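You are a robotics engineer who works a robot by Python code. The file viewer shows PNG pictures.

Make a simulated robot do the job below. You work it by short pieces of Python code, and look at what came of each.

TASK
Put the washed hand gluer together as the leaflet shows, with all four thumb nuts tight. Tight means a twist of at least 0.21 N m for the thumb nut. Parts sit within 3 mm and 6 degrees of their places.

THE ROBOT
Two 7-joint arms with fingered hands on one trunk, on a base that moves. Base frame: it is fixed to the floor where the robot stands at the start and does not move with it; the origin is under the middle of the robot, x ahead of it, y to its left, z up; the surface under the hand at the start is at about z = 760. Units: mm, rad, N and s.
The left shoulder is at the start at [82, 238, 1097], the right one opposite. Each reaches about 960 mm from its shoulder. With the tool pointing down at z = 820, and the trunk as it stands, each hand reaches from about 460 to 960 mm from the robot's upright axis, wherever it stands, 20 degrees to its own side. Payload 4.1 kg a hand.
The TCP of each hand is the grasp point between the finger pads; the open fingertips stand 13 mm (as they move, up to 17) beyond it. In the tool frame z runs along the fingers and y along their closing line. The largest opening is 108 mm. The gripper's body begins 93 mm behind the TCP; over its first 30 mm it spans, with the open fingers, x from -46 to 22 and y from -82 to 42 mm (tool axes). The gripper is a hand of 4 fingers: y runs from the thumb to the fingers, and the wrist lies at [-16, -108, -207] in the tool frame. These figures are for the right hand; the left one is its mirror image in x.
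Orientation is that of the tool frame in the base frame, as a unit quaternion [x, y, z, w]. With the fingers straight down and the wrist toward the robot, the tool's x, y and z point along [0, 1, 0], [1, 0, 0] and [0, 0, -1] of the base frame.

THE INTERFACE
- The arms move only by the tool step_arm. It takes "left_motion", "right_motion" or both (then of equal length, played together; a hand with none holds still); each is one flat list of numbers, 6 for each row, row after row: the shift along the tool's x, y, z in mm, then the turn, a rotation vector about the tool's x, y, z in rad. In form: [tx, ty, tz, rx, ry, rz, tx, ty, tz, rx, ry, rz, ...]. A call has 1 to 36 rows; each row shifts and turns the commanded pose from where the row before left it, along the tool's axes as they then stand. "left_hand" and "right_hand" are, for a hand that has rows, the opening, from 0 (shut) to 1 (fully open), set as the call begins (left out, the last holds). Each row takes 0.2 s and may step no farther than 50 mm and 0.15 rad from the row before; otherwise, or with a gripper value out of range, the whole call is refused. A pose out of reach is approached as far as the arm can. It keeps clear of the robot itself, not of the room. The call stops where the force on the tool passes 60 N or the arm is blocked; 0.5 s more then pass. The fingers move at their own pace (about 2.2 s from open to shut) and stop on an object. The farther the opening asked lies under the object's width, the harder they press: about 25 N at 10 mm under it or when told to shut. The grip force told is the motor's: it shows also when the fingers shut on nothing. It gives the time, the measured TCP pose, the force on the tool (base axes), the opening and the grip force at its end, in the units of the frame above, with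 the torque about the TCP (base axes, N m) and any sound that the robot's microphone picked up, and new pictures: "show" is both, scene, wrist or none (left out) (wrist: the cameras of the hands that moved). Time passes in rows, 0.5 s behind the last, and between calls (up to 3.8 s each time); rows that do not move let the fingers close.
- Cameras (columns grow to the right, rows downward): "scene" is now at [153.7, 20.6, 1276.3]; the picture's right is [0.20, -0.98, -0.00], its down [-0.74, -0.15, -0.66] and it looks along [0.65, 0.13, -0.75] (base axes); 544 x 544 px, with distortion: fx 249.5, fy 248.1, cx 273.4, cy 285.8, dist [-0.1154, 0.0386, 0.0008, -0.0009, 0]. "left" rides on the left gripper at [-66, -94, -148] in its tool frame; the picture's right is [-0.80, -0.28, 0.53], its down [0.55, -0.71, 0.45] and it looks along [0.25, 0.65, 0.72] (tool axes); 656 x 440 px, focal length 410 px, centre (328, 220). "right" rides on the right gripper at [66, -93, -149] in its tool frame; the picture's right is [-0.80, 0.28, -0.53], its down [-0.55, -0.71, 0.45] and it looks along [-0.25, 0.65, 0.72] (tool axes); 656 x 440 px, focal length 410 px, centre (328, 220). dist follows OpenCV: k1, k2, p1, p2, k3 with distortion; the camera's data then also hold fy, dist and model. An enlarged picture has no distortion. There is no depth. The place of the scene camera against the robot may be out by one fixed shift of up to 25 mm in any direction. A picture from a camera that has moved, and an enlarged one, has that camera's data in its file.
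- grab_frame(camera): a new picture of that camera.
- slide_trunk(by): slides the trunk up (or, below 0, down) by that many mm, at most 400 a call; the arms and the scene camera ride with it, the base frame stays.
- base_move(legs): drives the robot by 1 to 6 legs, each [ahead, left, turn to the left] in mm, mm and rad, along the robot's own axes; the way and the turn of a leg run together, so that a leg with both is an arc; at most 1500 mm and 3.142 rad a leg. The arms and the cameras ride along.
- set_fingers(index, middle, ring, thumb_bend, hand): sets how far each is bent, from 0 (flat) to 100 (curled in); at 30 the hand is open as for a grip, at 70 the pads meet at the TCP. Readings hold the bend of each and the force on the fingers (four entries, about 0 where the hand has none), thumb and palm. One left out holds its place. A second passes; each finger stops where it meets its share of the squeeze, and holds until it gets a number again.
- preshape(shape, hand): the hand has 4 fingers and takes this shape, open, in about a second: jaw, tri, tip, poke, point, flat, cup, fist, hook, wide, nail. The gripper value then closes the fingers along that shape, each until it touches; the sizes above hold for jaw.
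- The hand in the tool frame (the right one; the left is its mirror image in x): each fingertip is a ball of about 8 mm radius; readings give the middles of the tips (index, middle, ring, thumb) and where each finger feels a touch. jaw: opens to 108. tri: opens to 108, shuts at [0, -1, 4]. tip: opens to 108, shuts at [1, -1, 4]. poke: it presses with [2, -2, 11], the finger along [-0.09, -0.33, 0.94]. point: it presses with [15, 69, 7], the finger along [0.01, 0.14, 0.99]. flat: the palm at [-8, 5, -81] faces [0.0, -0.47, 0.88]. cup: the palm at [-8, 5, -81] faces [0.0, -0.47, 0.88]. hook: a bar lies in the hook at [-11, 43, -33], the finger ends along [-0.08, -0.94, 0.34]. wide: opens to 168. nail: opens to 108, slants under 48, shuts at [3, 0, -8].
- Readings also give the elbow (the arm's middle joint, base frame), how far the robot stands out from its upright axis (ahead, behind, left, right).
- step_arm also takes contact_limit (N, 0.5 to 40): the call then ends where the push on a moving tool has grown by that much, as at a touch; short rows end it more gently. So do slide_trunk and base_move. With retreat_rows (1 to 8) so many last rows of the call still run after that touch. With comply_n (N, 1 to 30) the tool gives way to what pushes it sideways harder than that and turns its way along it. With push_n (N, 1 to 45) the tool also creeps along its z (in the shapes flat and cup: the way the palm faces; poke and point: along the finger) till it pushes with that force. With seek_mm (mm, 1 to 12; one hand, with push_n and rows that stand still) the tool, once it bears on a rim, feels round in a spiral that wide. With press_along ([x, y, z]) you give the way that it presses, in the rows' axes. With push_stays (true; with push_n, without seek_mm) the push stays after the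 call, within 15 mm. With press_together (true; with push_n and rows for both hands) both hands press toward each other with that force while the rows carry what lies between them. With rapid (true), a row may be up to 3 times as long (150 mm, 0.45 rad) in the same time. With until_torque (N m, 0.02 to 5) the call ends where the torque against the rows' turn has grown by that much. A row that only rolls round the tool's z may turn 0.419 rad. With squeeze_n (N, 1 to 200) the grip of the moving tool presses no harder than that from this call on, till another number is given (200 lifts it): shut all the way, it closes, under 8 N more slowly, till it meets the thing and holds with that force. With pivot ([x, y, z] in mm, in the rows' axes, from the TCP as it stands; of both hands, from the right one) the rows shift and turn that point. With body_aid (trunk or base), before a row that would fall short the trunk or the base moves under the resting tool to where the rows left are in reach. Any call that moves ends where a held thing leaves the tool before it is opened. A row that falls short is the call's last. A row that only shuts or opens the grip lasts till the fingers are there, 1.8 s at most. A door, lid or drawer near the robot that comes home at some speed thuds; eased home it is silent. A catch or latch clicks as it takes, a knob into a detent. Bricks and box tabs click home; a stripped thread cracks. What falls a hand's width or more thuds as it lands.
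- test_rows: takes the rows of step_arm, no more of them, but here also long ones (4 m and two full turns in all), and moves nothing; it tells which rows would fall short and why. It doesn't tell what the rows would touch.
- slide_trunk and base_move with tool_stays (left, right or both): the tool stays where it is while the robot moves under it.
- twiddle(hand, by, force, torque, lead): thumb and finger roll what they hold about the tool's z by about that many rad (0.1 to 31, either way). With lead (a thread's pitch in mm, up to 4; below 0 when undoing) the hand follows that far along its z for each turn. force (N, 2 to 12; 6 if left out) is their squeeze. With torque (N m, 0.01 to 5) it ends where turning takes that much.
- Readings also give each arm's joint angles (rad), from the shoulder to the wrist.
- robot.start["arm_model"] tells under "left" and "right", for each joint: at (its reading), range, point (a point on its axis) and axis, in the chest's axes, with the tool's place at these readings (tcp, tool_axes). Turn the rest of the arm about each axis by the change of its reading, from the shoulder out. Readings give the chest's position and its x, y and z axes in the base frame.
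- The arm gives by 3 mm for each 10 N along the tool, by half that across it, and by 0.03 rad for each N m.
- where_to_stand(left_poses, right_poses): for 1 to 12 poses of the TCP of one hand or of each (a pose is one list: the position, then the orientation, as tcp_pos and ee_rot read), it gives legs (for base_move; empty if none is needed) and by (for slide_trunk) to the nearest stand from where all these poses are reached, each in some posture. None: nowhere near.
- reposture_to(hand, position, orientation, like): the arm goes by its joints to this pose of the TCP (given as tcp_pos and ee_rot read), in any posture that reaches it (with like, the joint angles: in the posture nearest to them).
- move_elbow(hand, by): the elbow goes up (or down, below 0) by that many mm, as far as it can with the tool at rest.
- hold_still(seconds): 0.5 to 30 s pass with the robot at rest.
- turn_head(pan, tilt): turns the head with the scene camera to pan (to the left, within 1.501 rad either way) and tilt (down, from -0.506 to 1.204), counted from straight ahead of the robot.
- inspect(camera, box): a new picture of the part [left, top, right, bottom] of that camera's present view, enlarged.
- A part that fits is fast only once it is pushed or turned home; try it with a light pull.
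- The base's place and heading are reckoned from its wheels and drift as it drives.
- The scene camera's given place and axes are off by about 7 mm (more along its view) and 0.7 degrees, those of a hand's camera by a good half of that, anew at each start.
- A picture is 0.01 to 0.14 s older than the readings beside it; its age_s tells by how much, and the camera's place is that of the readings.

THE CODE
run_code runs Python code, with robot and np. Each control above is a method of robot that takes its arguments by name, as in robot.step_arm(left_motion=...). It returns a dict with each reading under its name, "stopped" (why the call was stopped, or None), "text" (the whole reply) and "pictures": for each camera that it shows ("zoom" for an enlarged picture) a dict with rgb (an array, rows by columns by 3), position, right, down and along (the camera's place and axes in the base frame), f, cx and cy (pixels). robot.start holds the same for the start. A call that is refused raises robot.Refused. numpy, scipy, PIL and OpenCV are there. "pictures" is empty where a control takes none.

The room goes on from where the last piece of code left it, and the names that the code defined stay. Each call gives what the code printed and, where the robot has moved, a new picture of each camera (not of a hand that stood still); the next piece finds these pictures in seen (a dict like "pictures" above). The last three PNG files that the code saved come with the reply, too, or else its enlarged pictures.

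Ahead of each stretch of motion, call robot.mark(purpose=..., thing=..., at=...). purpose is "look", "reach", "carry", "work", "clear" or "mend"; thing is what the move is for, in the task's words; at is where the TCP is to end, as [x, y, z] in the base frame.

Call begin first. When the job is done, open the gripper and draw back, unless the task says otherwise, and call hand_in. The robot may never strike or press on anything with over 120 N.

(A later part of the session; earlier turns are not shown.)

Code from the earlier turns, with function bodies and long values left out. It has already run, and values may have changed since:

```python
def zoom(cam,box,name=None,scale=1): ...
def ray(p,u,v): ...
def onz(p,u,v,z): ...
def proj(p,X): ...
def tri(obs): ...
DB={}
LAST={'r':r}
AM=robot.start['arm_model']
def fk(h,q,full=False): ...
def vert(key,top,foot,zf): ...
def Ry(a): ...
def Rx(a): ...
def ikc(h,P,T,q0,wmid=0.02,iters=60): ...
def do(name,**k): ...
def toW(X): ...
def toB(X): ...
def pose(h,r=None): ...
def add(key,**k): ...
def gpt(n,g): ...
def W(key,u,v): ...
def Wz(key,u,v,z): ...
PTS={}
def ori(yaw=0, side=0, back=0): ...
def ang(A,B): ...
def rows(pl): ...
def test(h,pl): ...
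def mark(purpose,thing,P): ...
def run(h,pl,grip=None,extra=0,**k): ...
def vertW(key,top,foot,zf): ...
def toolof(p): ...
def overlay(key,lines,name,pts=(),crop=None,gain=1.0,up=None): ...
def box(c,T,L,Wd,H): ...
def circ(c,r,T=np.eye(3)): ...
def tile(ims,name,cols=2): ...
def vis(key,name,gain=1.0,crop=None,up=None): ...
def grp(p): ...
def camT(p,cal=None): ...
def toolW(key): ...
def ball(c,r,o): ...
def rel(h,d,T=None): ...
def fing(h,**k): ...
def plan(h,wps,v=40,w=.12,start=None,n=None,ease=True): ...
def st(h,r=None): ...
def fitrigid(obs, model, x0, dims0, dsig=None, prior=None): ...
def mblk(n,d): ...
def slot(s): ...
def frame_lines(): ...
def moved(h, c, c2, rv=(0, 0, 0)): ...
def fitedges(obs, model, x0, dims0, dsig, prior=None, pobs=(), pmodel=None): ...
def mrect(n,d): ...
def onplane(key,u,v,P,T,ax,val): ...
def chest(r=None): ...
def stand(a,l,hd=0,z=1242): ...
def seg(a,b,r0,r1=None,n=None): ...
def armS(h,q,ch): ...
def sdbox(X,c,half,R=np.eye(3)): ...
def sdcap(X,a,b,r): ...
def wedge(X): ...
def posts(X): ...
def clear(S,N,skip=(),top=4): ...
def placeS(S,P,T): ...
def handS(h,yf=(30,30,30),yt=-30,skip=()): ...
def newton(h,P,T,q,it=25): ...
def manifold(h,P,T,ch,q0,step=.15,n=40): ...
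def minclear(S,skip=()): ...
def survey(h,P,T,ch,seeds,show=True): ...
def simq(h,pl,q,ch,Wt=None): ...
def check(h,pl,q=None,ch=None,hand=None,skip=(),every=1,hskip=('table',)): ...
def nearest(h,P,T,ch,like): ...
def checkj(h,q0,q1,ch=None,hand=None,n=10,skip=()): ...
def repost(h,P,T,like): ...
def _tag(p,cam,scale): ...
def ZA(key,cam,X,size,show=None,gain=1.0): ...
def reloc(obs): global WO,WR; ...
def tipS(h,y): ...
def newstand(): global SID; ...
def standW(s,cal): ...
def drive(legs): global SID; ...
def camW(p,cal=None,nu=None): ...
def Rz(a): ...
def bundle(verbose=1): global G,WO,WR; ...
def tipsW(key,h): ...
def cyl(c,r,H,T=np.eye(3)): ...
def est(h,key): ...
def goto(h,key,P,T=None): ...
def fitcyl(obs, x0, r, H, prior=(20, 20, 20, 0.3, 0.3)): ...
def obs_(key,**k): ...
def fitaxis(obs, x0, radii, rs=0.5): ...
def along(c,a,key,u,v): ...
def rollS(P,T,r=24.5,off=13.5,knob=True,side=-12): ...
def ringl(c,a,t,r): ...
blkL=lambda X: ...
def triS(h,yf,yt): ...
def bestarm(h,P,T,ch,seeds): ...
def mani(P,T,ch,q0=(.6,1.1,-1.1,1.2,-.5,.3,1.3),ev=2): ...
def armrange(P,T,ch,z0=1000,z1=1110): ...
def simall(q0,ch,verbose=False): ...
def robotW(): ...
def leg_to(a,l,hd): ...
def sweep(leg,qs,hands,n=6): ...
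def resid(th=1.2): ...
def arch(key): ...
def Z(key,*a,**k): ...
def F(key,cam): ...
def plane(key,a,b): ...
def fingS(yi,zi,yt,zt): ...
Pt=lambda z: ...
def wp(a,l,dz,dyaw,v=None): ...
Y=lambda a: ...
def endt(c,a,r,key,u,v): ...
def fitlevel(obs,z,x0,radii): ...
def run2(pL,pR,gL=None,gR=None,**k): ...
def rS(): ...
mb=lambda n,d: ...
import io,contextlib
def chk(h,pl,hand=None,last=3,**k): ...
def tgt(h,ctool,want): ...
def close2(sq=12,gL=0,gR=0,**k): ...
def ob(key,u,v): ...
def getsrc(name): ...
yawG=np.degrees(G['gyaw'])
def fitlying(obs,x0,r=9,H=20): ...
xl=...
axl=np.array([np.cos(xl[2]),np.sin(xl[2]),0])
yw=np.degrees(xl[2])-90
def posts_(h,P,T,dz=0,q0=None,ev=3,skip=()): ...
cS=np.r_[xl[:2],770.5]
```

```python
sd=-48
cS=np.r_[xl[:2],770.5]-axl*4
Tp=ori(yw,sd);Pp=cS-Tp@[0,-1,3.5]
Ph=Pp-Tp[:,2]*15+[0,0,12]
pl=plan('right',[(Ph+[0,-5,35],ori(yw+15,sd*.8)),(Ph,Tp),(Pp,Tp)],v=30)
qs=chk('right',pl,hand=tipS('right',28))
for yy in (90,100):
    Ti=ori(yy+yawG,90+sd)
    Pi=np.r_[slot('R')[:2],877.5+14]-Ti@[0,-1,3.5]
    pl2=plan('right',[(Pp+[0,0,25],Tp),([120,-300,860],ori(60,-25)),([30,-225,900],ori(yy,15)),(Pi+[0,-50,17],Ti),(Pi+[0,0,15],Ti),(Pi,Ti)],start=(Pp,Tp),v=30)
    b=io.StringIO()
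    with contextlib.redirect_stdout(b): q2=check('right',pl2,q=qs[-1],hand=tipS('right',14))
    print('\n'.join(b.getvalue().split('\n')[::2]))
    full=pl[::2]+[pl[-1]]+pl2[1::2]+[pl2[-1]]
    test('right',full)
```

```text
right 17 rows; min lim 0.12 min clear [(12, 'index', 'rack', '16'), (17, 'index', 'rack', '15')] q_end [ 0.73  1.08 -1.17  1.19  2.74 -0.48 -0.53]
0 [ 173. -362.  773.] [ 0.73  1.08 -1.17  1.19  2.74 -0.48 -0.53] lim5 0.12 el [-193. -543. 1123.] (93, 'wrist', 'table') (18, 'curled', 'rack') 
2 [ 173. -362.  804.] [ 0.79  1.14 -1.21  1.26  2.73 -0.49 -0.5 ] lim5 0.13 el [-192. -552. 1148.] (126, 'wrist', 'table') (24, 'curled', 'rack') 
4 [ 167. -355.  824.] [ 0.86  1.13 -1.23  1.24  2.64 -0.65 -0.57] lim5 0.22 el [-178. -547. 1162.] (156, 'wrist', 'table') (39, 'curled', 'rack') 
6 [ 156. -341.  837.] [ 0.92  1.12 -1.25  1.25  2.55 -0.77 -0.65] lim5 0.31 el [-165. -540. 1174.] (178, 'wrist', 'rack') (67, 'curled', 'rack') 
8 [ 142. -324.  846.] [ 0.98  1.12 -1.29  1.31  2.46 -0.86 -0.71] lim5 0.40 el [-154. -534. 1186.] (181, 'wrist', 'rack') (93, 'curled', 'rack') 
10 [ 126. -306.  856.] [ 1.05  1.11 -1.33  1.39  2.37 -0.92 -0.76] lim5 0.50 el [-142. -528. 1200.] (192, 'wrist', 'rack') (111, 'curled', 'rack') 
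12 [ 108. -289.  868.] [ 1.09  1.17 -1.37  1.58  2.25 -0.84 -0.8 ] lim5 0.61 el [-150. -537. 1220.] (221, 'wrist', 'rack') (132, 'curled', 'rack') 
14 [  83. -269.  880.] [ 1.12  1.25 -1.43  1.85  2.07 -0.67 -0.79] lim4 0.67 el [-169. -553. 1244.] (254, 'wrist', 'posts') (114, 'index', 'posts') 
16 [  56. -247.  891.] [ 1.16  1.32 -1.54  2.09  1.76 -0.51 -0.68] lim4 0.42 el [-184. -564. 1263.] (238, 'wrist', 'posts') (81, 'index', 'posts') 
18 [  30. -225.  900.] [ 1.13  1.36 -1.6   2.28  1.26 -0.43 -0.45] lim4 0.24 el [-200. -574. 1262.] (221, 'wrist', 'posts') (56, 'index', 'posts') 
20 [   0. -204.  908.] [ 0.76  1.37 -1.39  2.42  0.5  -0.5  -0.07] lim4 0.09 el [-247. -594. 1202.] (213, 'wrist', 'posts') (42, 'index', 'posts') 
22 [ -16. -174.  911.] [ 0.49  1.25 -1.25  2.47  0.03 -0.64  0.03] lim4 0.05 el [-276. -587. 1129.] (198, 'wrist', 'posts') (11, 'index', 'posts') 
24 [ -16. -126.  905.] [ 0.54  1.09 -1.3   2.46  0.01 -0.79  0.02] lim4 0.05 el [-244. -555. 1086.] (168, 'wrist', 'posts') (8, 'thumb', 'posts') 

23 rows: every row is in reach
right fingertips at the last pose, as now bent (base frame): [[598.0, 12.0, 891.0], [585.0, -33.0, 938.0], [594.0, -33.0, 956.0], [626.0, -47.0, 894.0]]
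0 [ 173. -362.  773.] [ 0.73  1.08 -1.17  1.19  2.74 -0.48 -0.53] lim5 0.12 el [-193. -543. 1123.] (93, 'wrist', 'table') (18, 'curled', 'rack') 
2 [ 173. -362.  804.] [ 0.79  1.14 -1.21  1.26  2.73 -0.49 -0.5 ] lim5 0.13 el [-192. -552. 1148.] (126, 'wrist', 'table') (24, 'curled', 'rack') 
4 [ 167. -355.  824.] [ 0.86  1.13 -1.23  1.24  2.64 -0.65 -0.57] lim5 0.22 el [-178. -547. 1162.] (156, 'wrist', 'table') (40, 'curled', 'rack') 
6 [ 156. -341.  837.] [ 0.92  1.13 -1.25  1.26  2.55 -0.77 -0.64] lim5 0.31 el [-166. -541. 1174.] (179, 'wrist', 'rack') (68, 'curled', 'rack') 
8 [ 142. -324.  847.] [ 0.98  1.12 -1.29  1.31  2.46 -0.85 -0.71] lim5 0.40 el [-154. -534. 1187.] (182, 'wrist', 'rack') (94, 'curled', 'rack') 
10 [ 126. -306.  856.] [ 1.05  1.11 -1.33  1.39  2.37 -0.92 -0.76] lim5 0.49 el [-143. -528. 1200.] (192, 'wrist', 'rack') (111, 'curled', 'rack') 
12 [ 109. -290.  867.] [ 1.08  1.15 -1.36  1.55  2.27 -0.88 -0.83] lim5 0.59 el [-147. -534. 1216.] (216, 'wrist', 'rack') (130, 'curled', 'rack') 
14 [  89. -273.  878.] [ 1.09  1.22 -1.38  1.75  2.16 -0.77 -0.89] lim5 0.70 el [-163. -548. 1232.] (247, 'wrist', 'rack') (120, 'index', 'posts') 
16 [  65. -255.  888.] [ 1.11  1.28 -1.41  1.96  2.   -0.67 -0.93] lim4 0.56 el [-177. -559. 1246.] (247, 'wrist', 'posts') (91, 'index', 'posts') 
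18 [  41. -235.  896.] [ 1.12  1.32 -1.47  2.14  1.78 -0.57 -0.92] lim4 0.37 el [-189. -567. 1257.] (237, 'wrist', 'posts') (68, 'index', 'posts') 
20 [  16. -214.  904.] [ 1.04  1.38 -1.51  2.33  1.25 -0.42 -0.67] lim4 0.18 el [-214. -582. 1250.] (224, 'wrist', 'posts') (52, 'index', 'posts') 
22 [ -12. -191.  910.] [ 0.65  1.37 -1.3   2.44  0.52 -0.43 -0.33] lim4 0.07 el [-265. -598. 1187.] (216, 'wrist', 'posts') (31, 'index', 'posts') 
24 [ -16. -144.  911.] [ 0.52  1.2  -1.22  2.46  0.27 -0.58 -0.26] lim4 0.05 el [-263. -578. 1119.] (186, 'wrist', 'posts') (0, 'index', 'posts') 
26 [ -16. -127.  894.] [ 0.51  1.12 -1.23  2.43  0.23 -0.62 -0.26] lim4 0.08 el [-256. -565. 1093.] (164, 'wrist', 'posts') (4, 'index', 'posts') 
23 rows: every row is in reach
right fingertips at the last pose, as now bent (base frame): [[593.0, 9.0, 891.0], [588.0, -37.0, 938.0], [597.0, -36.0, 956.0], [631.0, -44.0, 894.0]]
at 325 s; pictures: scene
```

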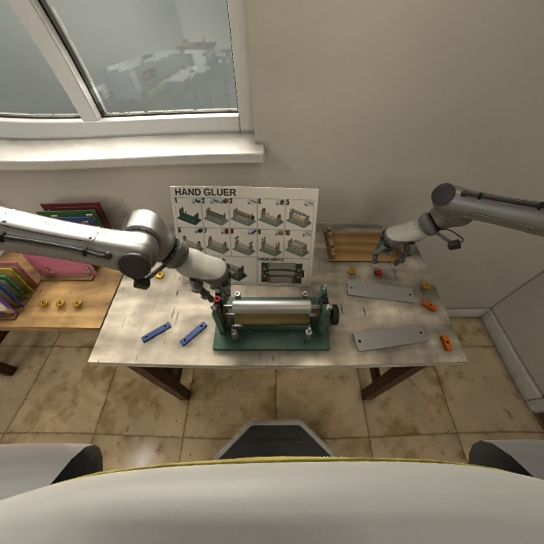

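```python
Ti=ori(92+yawG,90+sd)
Pi=np.r_[slot('R')[:2],877.5+14]-Ti@[0,-1,3.5]
pl2=plan('right',[(Pp+[0,0,25],Tp),([120,-300,865],ori(60,-25)),([35,-215,915],ori(92,15)),(Pi+[0,-35,33],Ti),(Pi+[0,0,30],Ti),(Pi+[0,0,16],Ti)],start=(Pp,Tp),v=30)
b=io.StringIO()
with contextlib.redirect_stdout(b): q2=check('right',pl2,q=qs[-1],hand=tipS('right',14))
print('\n'.join(b.getvalue().split('\n')[-9:]))
full=pl[::2]+[pl[-1]]+pl2[1::2]+[pl2[-1]]
test('right',full)
# bar reach for the left hand
b1=(PTS['b1a']+PTS['b1b'])/2;b2=(PTS['b2a']+PTS['b2b'])/2
for nm,c,a_,b_ in (('b1',b1,PTS['b1a'],PTS['b1b']),('b2',b2,PTS['b2a'],PTS['b2b'])):
    d=b_-a_;y0=np.degrees(np.arctan2(d[1],d[0]));print(nm,c.round(1),y0)
    for yy in (y0+90,y0-90):
        print(' left',round(yy));_=posts_('left',np.r_[c[:2],765],ori(yy),ev=6)
d=PTS['b2b']-PTS['b2a'];y0=np.degrees(np.arctan2(d[1],d[0]))
print('right b2');_=posts_('right',np.r_[b2[:2],765],ori(y0+90),ev=6)
```

```text
18 [  40. -220.  913.] [ 1.18  1.34 -1.57  2.24  1.46 -0.47 -0.57] lim4 0.27 el [-190. -567. 1271.] (231, 'wrist', 'posts') (58, 'index', 'posts') 
19 [  27. -208.  917.] [ 1.1   1.36 -1.55  2.33  1.11 -0.45 -0.37] lim4 0.18 el [-203. -576. 1258.] (223, 'wrist', 'posts') (47, 'index', 'posts') 
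20 [  10. -197.  921.] [ 0.92  1.37 -1.45  2.41  0.72 -0.48 -0.17] lim4 0.10 el [-226. -586. 1228.] (218, 'wrist', 'posts') (40, 'index', 'posts') 
21 [  -5. -184.  925.] [ 0.74  1.34 -1.35  2.47  0.42 -0.55 -0.05] lim4 0.04 el [-246. -592. 1193.] (214, 'wrist', 'posts') (35, 'index', 'posts') 
22 [ -15. -169.  927.] [ 0.6   1.28 -1.29  2.5   0.17 -0.63 -0.  ] lim4 0.01 el [-259. -589. 1155.] (207, 'wrist', 'posts') (21, 'index', 'posts') 
23 [ -16. -144.  927.] [ 0.58  1.19 -1.29  2.5   0.08 -0.72  0.01] lim4 0.01 el [-249. -574. 1123.] (192, 'wrist', 'posts') (15, 'index', 'posts') 
24 [ -16. -126.  920.] [ 0.59  1.12 -1.31  2.49  0.06 -0.77  0.01] lim4 0.02 el [-237. -561. 1105.] (178, 'wrist', 'posts') (18, 'index', 'posts') 
25 [ -16. -126.  910.] [ 0.57  1.11 -1.31  2.47  0.04 -0.76  0.  ] lim4 0.05 el [-241. -559. 1098.] (172, 'wrist', 'posts') (11, 'index', 'posts') 

23 rows: every row is in reach
right fingertips at the last pose, as now bent (base frame): [[597.0, 12.0, 907.0], [585.0, -34.0, 954.0], [594.0, -34.0, 972.0], [627.0, -46.0, 910.0]]
b1 [-41.1 342.3 768.6] -53.71903605237431
 left 36
     [-0.08 -0.34  0.24  2.09 -0.46 -1.28  0.22] lim2 0.07 el [-408.  115.  880.] (62, 'elbow', 'table')
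     [-0.2   0.17 -0.18  2.11 -0.32 -1.44  0.79] lim4 0.40 el [-458.  292.  869.] (51, 'elbow', 'table')
     [-0.11  0.68 -0.56  2.16 -0.13 -1.51  1.37] lim4 0.36 el [-426.  463.  938.] (115, 'wrist', 'posts')
     [ 0.19  1.07 -1.06  2.2   0.01 -1.48  1.9 ] lim4 0.31 el [-336.  555. 1047.] (128, 'wrist', 'table')
     [ 0.66  1.22 -1.68  2.23  0.07 -1.4   2.3 ] lim4 0.29 el [-242.  566. 1140.] (135, 'wrist', 'posts')
     [ 1.16  1.15 -2.31  2.22  0.09 -1.31  2.69] lim3 0.26 el [-150.  526. 1215.] (133, 'wrist', 'posts')
 left -144
     [ 1.56  0.85 -2.48  1.62  2.84 -0.79 -2.56] lim5 0.02 el [ -53.  411. 1294.] (138, 'wrist', 'leaflet')
     [ 1.32  1.09 -2.03  1.72  2.31 -0.93 -2.17] lim3 0.54 el [-112.  494. 1253.] (157, 'wrist', 'leaflet')
     [ 0.9   1.17 -1.42  1.76  1.97 -1.22 -1.95] lim4 0.75 el [-178.  540. 1177.] (155, 'wrist', 'leaflet')
     [ 0.49  1.03 -0.79  1.77  1.7  -1.59 -1.85] lim6 0.42 el [-240.  536. 1075.] (155, 'wrist', 'leaflet')
b2 [-44.9 231.  768.5] -42.63476511875275
 left 47
     [-0.21 -0.38 -0.15  2.   -0.84 -1.34  0.74] lim2 0.02 el [-445.   88.  892.] (44, 'wrist', 'posts')
     [-0.12  0.13 -0.51  2.05 -0.57 -1.69  1.2 ] lim6 0.32 el [-429.  267.  863.] (45, 'elbow', 'table')
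     [ 0.1   0.55 -0.89  2.12 -0.22 -1.88  1.72] lim6 0.13 el [-349.  410.  910.] (61, 'wrist', 'posts')
     [ 0.46  0.82 -1.34  2.21  0.11 -1.88  2.24] lim6 0.12 el [-240.  481. 1003.] (58, 'wrist', 'posts')
     [ 0.92  0.89 -1.88  2.26  0.36 -1.74  2.69] lim4 0.25 el [-132.  473. 1110.] (57, 'wrist', 'posts')
 left -133
     [ 1.57  0.78 -2.36  1.76  2.84 -0.58 -2.24] lim5 0.03 el [ -39.  384. 1291.] (88, 'wrist', 'posts')
     [ 1.34  0.99 -1.99  1.86  2.26 -0.7  -1.79] lim3 0.57 el [ -86.  463. 1245.] (100, 'wrist', 'posts')
     [ 0.92  1.07 -1.44  1.9   1.88 -1.02 -1.55] lim4 0.61 el [-153.  515. 1158.] (109, 'wrist', 'posts')
     [ 0.5   0.92 -0.84  1.9   1.62 -1.43 -1.48] lim6 0.57 el [-224.  507. 1046.] (112, 'wrist', 'posts')
     [ 0.26  0.54 -0.34  1.89  1.32 -1.94 -1.52] lim6 0.07 el [-280.  416.  932.] (110, 'wrist', 'posts')
right b2
     [ 0.14 -0.36 -0.89  1.5  -0.19 -1.22  0.11] lim2 0.04 el [-347.  -84.  902.] (37, 'wrist', 'posts')
     [ 0.54 -0.06 -1.26  1.58  0.1  -1.22  0.69] lim2 0.35 el [-212. -177.  920.] (38, 'wrist', 'posts')
     [ 0.99  0.08 -1.67  1.63  0.3  -1.07  1.27] lim2 0.48 el [ -88. -194. 1027.] (40, 'wrist', 'posts')
     [ 1.44  0.02 -2.09  1.63  0.35 -0.83  1.87] lim2 0.42 el [ -35. -131. 1164.] (41, 'wrist', 'posts')
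     [ 1.79 -0.19 -2.43  1.59  0.2  -0.6   2.54] lim3 0.14 el [ -64.  -35. 1259.] (33, 'wrist', 'posts')
at 325 s; pictures: scene
```

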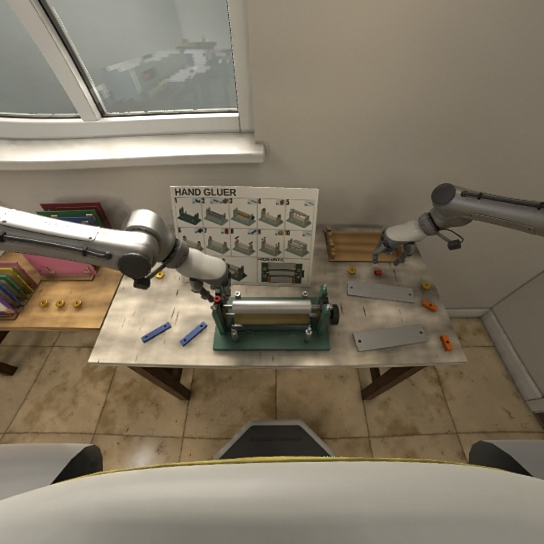

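```python
pl=plan('right',[(Ph+[0,-3,35],ori(yw+25,sd*.7)),(Ph,Tp)],v=30,w=.14)
_=chk('right',pl,hand=tipS('right',28))
mark('mend','fallen red sleeve',Pp)
r=run('right',pl,grip=0.36)
print(r['right_fingertips'])
ZA('b','right',cS,110,'a.png',gain=1.5)
ZA('s2','scene',cS+[0,0,10],70,'b.png',gain=1.3)
```

```text
right 15 rows; min lim 0.11 min clear [(22, 'curled', 'rack', '13'), (23, 'curled', 'rack', '12')] q_end [ 0.75  1.13 -1.19  1.23  2.75 -0.48 -0.5 ]
right t 329.5 P [ 174.53 -370.59  798.2 ] F [ 0.91 -0.41  0.9 ] M [ 0.    0.01 -0.01] w 38.6 grip 0.0 ff [0.0, 0.1, 0.1, 0.0, 0.0, 0.0]
   q [0.616, 1.098, -0.956, 1.295, 2.421, -0.487, -0.288] elbow [-220.96 -552.64 1112.9 ] chest z 1247.2
   err [1.54 2.36 3.32] rot deg [-0.32 -0.12 -0.05]
    ["right joints allow a turn about the tool's z of: [2.269, -0.698]"]
[[-0.5, 26.4, 3.6], [-8.8, -3.7, -50.9], [-27.1, -7.6, -58.6], [-1.6, -28.4, 3.4]]
at 330 s; pictures: scene, right, a.png, b.png
```

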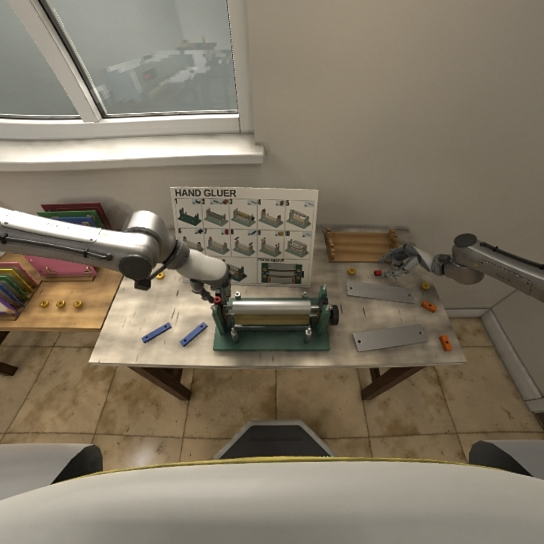

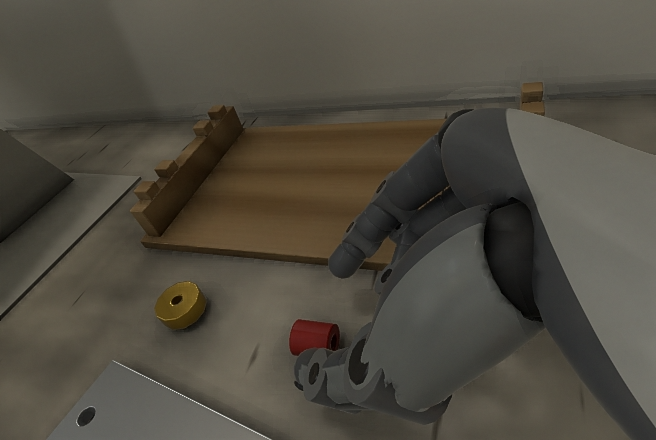

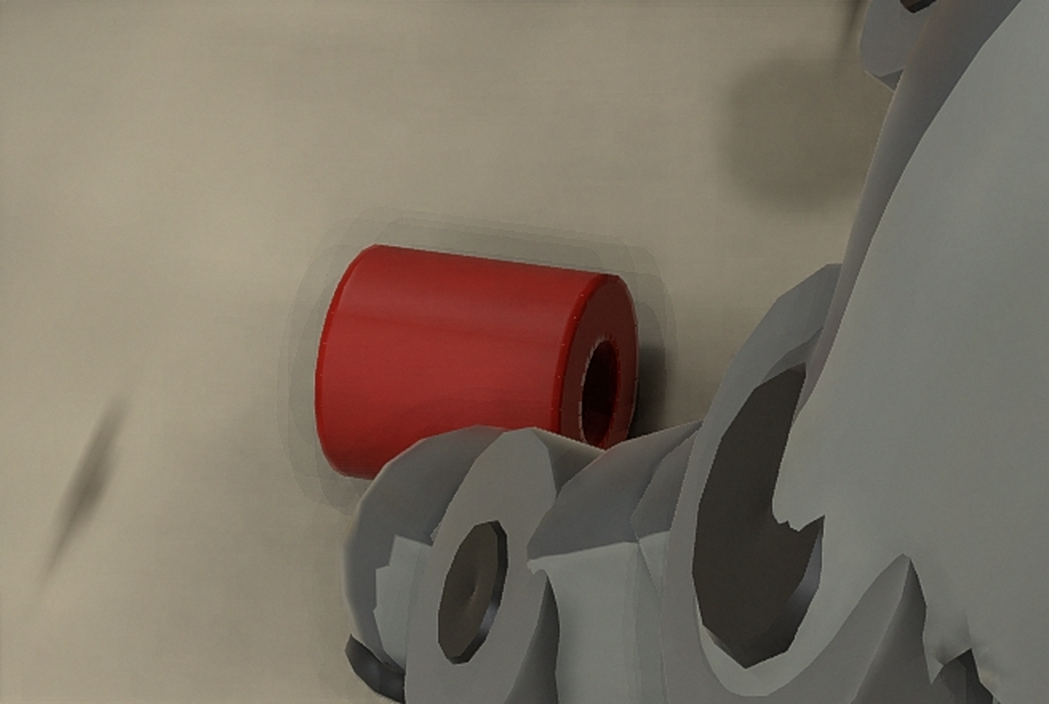

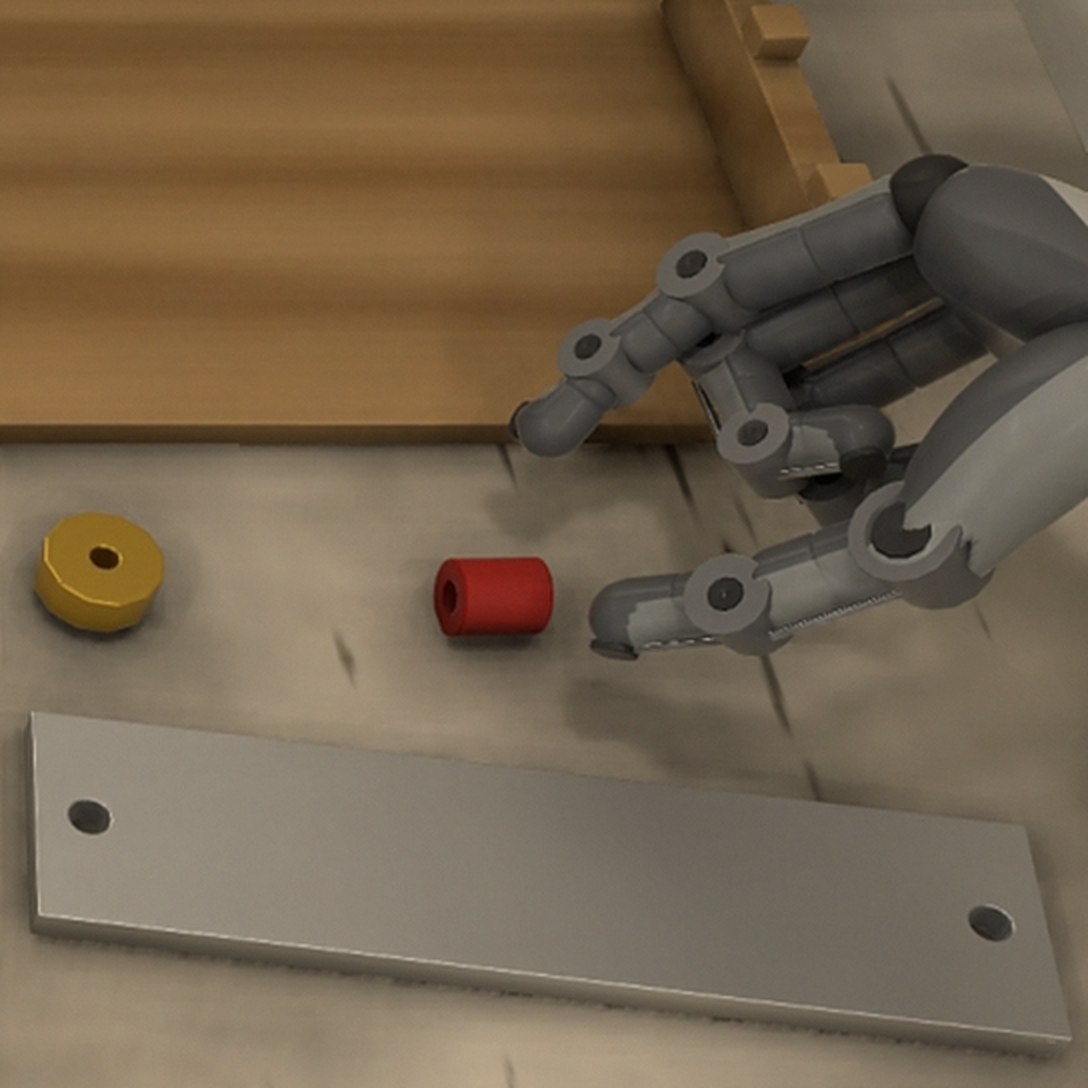

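```python
F('bf','right')
add('bf',nut1=(177,300),p1a=(86,416));add('s2',nut1=(104,557),p1a=(90,816),p1b=(991,922))
bundle(0)
xl=fitlying([('s2','side',[(462,558),(530,558),(462,635),(530,633)]),('s2','h+',[(450,597)]),('s2','r-',[(553,595)]),('s2','r+',[(434,596)]),
  ('b','side',[(390,245),(590,272),(355,477)]),('b','r+',[(316,400),(330,305),(326,450),(352,262)]),('b','r-',[(638,360),(630,295),(561,410),(575,325)]),('b','h-',[(600,393)])],[171,-355,np.pi/2,769])
P,T=toolW('b');print(P,pose('right')[0]);print(tipsW('b','right'))
axl=np.array([np.cos(xl[2]),np.sin(xl[2]),0])
cS=np.r_[xl[:2],769.5]-axl*3.5
dS=cS-(P+T@[-0.5,-1,3.3]);print('move',dS, 'axis in tool',T.T@axl)
```

```text
[ 171.06 -354.84    1.59  768.07] 90.82092418165799 [-0.1  -0.38 -0.15 -0.32  0.01 -0.05  0.04  0.13  0.06 -0.08 -0.14  0.01  0.04  0.05  0.12  0.07  0.03  0.04  0.17  0.05  0.    0.05  0.02 -0.47]
[ 173.3  -370.97  796.05] [ 174.52 -370.59  798.2 ]
[array([ 199.67, -368.25,  793.36]), array([ 170.13, -414.63,  823.71]), array([ 166.52, -432.69,  815.32]), array([ 144.89, -369.94,  792.47])]
move [ -1.17  10.53 -23.96] axis in tool [0.67 0.   0.74]
at 330 s; pictures: none, as the robot has not moved
```

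```python
PR,TRc=pose('right')
pl=plan('right',[(PR+dS+[0,0,7],None,12),(PR+dS+[0,0,-0.3],None,4)],ease=False)
r=run('right',pl,contact_limit=2)
print('went',pose('right')[0]-PR)
ZA('b','right',cS,110,'a.png',gain=1.5)
ZA('s2','scene',cS+[0,0,10],70,'b.png',gain=1.3)
```

```text
STOPPED: stopped in row 4 (right hand): the force on the tool changed by as much as was asked; the commanded pose now lies on the row's line, as far along as the tool got
right t 331.5 P [ 173.87 -358.66  774.6 ] F [-0.26 -0.32  1.5 ] M [ 0.04  0.02 -0.02] w 38.6 grip 0.1 ff [0.1, 0.0, 0.0, 0.0, 1.4, 0.0]
   q [0.599, 1.047, -0.942, 1.258, 2.4, -0.483, -0.307] elbow [-217.07 -543.97 1095.5 ] chest z 1247.2
   right_touch [None, None, None, [-7.7, -29.4, 11.8]]
   err [0.52 1.4  0.66] rot deg [0.09 0.06 0.02]
    ["right joints allow a turn about the tool's z of: [2.269, -0.698]", "stopped in row 4 (right hand): the force on the tool changed by as much as was asked; the commanded pose now lies on the row's line, as far along as the tool got"]
went [ -0.65  11.92 -23.6 ]
at 332 s; pictures: scene, right, a.png, b.png
```

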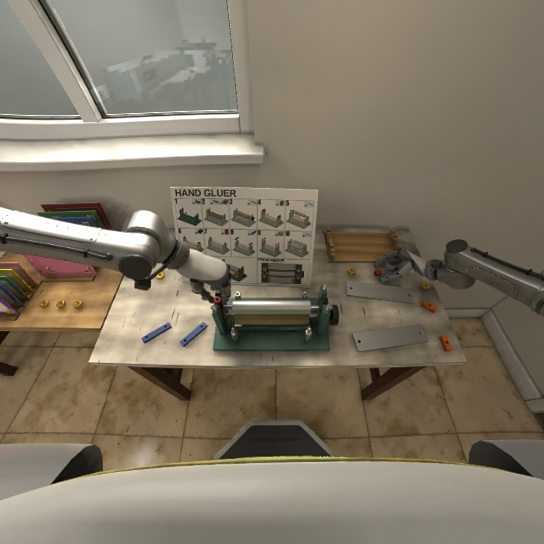

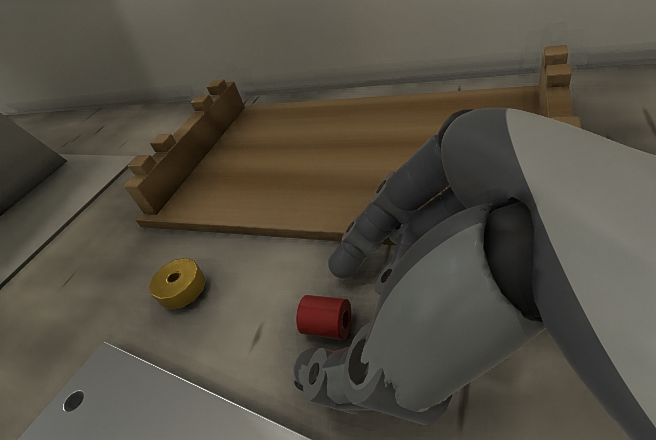

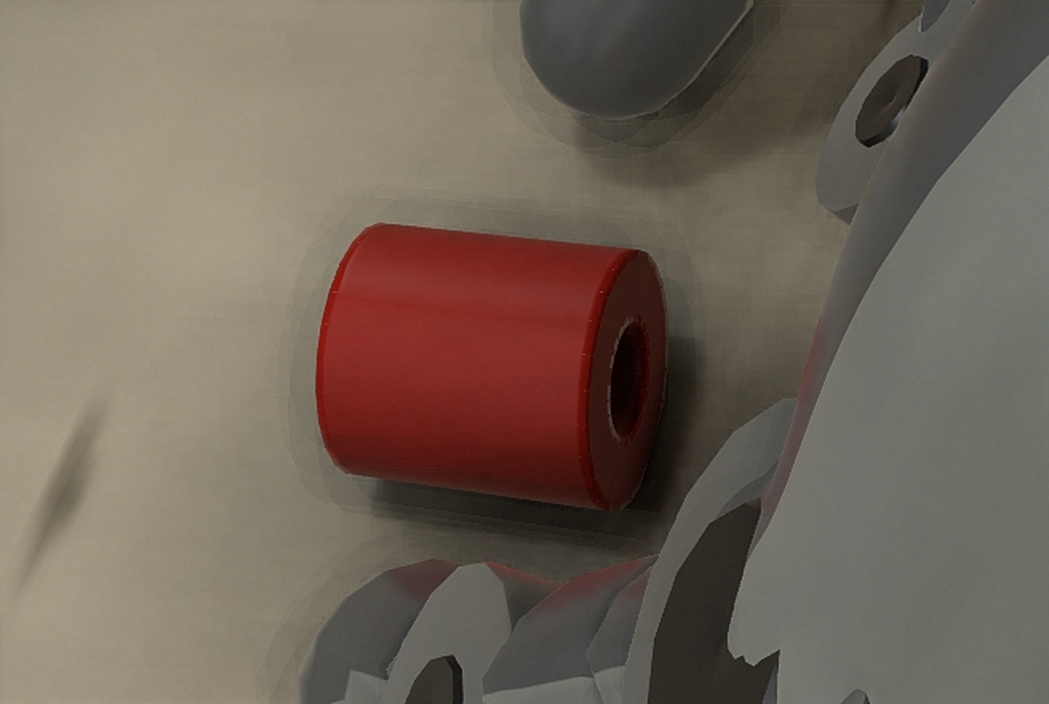

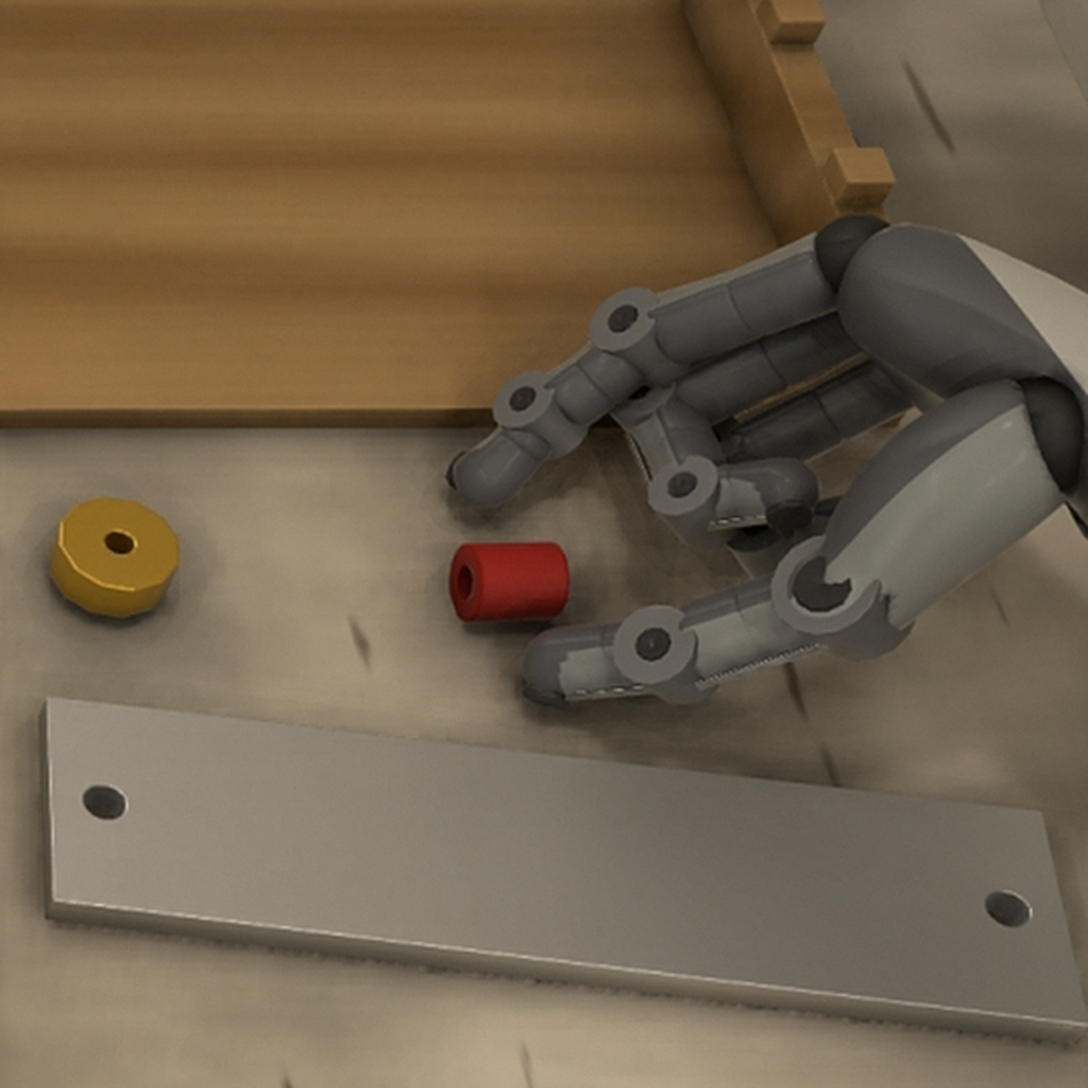

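```python
r=close2(7,gL=0.30,gR=0)
for h in ['left','right']:print(h,r[h+'_fingertips'])
ZA('b','right',cS,110,'a.png',gain=1.5)
ZA('s2','scene',cS+[0,0,10],70,'b.png',gain=1.3)
```

```text
left t 333.4 P [-10.8  139.62 895.6 ] F [ 0.48 -0.88 -0.2 ] M [-0.01  0.03  0.01] w 31.1 grip 0.1 ff [0.0, 0.0, 0.0, 0.0, 0.0, 0.0]
   q [1.319, 1.189, -1.752, 2.276, 1.443, -0.463, -0.305] elbow [-132.9  512.1 1276.6] chest z 1247.2
   err [ 0.05 -0.13 -0.2 ] rot deg [0. 0. 0.]
right t 333.4 P [ 173.82 -358.53  774.2 ] F [0.21 0.46 0.4 ] M [-0.02 -0.01 -0.02] w 11.1 grip 6.5 ff [6.8, 0.1, 0.1, 0.1, 6.9, 0.1]
   q [0.597, 1.047, -0.941, 1.26, 2.4, -0.482, -0.309] elbow [-215.83 -545.85 1098.5 ] chest z 1247.2
   right_touch [[0.9, 7.5, 4.4], None, None, [0.7, -9.0, 4.0]]
   err [-0.05  0.13 -0.4 ] rot deg [-0.09 -0.06 -0.02]
left [[0.6, 24.0, 5.3], [9.5, -4.1, -51.4], [26.8, -8.1, -60.1], [2.2, -25.1, 3.5]]
right [[1.4, 13.0, 3.9], [-8.9, -3.9, -57.3], [-27.7, -7.2, -64.9], [0.2, -15.1, 2.6]]
at 333 s; pictures: scene, right, left, a.png, b.png
```

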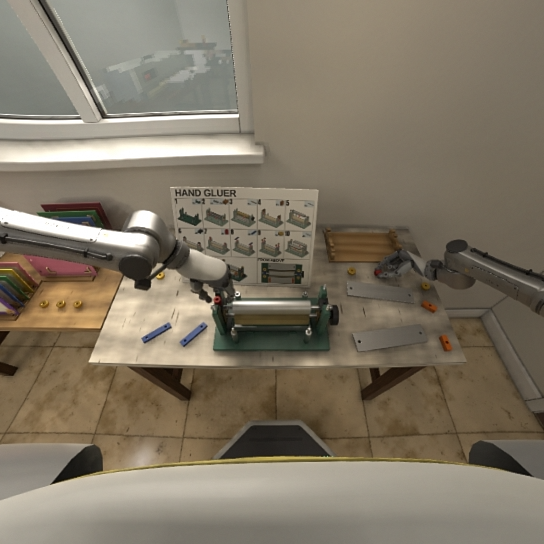

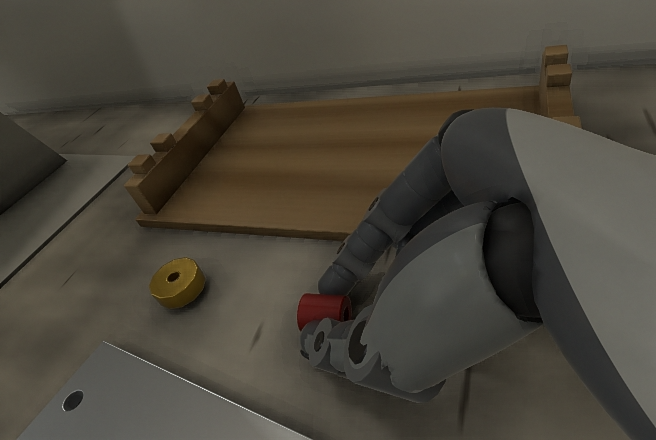

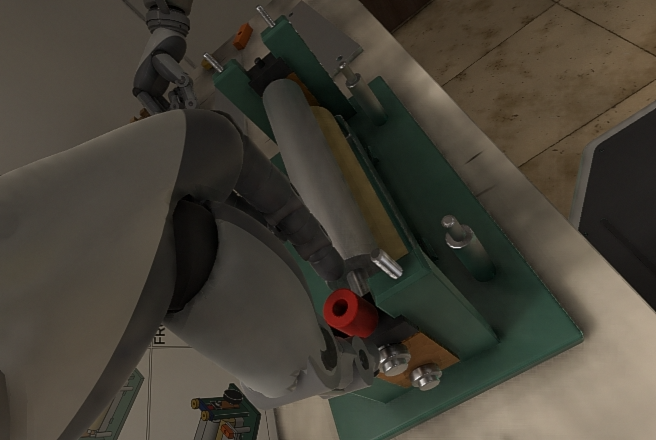

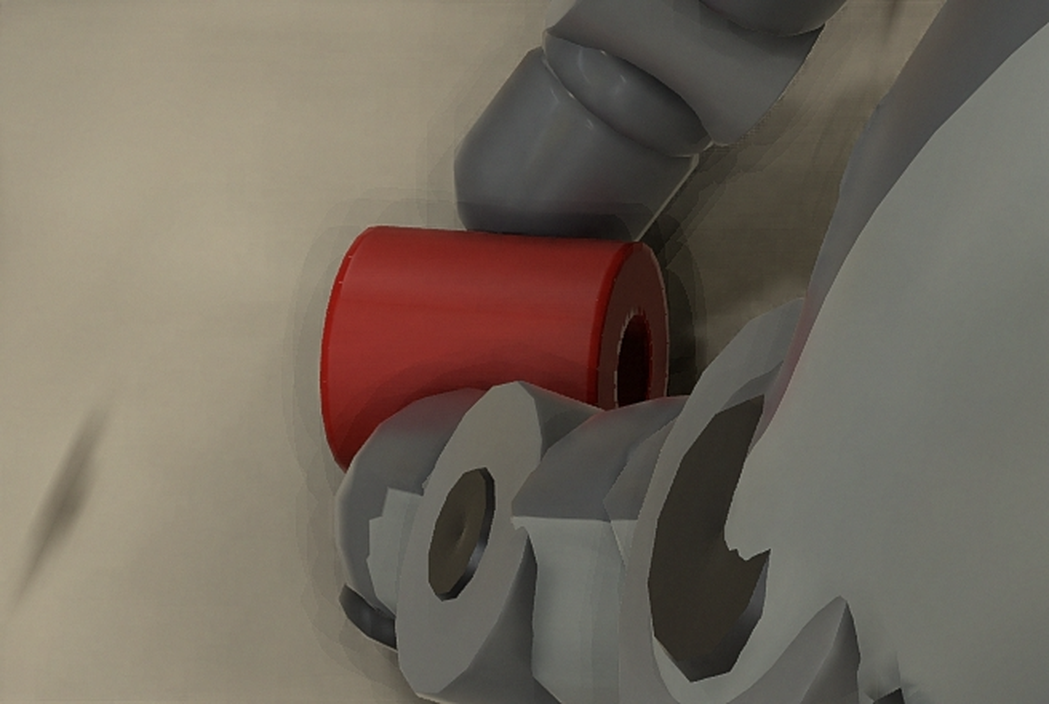

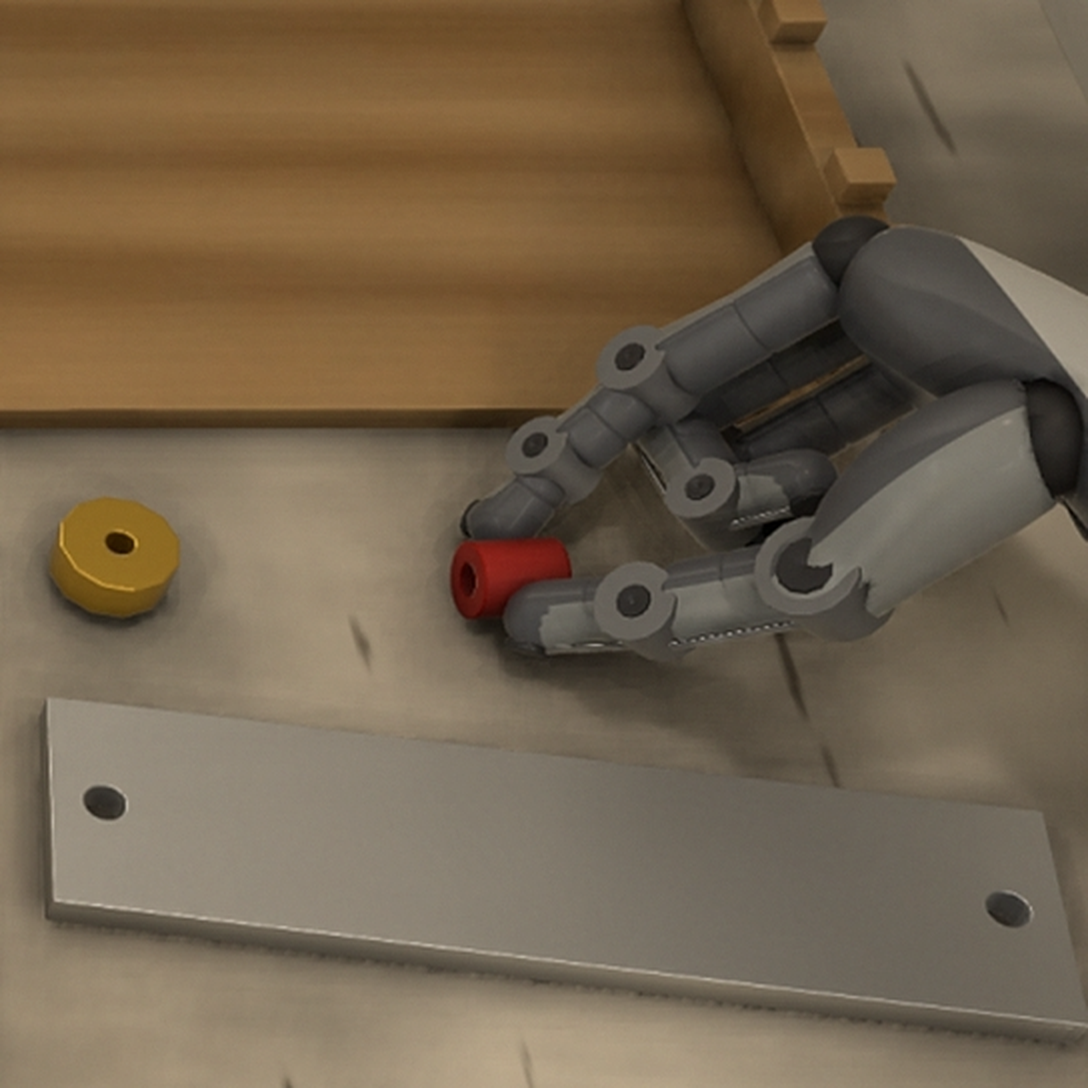

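```python
F('bf','right')
add('bf',nut1=(173,277),p1a=(73,400));add('s2',nut1=(119,542),p1a=(105,802),p1b=(1008,908))
bundle(0)
xl=fitlying([('s2','side',[(475,540),(550,538),(475,618)]),('s2','h+',[(468,579)]),('s2','r-',[(571,570)]),('s2','r+',[(451,579)]),
  ('b','side',[(385,226),(610,240)]),('b','r+',[(321,380),(332,290),(332,450),(352,243)]),('b','r-',[(668,340),(655,262),(599,380),(610,290)])],[171,-355,np.pi/2,769])
P,T=toolW('b');axl=np.array([np.cos(xl[2]),np.sin(xl[2]),0])
SB=T.T@(np.r_[xl[:2],xl[3]]+10*axl-P);SA=T.T@axl;print('bottom in tool',SB,'down axis',SA)
mark('mend','fallen red sleeve',pose('right')[0]+[0,0,45])
r=do('slide_trunk',by=45);st('right',r);st('left',r);print(r['right_fingertips'])
P,T=pose('right');ZA('b','right',P+T@[0,0,4],110,'a.png',gain=1.5)
```

```text
[ 171.75 -355.23    1.62  768.48] 92.89622667882239 [-0.02 -0.38 -0.03 -0.07 -0.02 -0.04  0.06  0.05 -0.04  0.13  0.05  0.08  0.02  0.22  0.02  0.02  0.33  0.02 -0.26]
bottom in tool [ 6.56 -1.2  14.7 ] down axis [ 0.67 -0.03  0.74]
right t 334.6 P [ 173.41 -359.43  818.7 ] F [ 0.98 -0.01  0.3 ] M [ 0.    0.   -0.01] w 10.6 grip 6.8 ff [7.0, 0.1, 0.0, 0.0, 6.9, 0.0]
   q [0.595, 1.052, -0.941, 1.271, 2.395, -0.478, -0.302] elbow [-217.22 -546.74 1143.6 ] chest z 1290.2
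   right_touch [[0.3, 7.2, 4.9], None, None, [-0.2, -9.3, 4.4]]
left t 334.6 P [-10.51 139.51 940.6 ] F [ 0.09 -0.04 -0.5 ] M [0.   0.   0.01] w 31.1 grip 0.0 ff [0.0, 0.0, 0.1, 0.0, 0.0, 0.0]
   q [1.319, 1.19, -1.749, 2.279, 1.445, -0.466, -0.304] elbow [-132.85  517.04 1319.  ] chest z 1290.2
[[1.4, 13.0, 3.9], [-8.3, -1.7, -62.3], [-27.4, -5.0, -70.9], [0.2, -15.1, 2.6]]
at 335 s; pictures: scene, right, left, a.png
```

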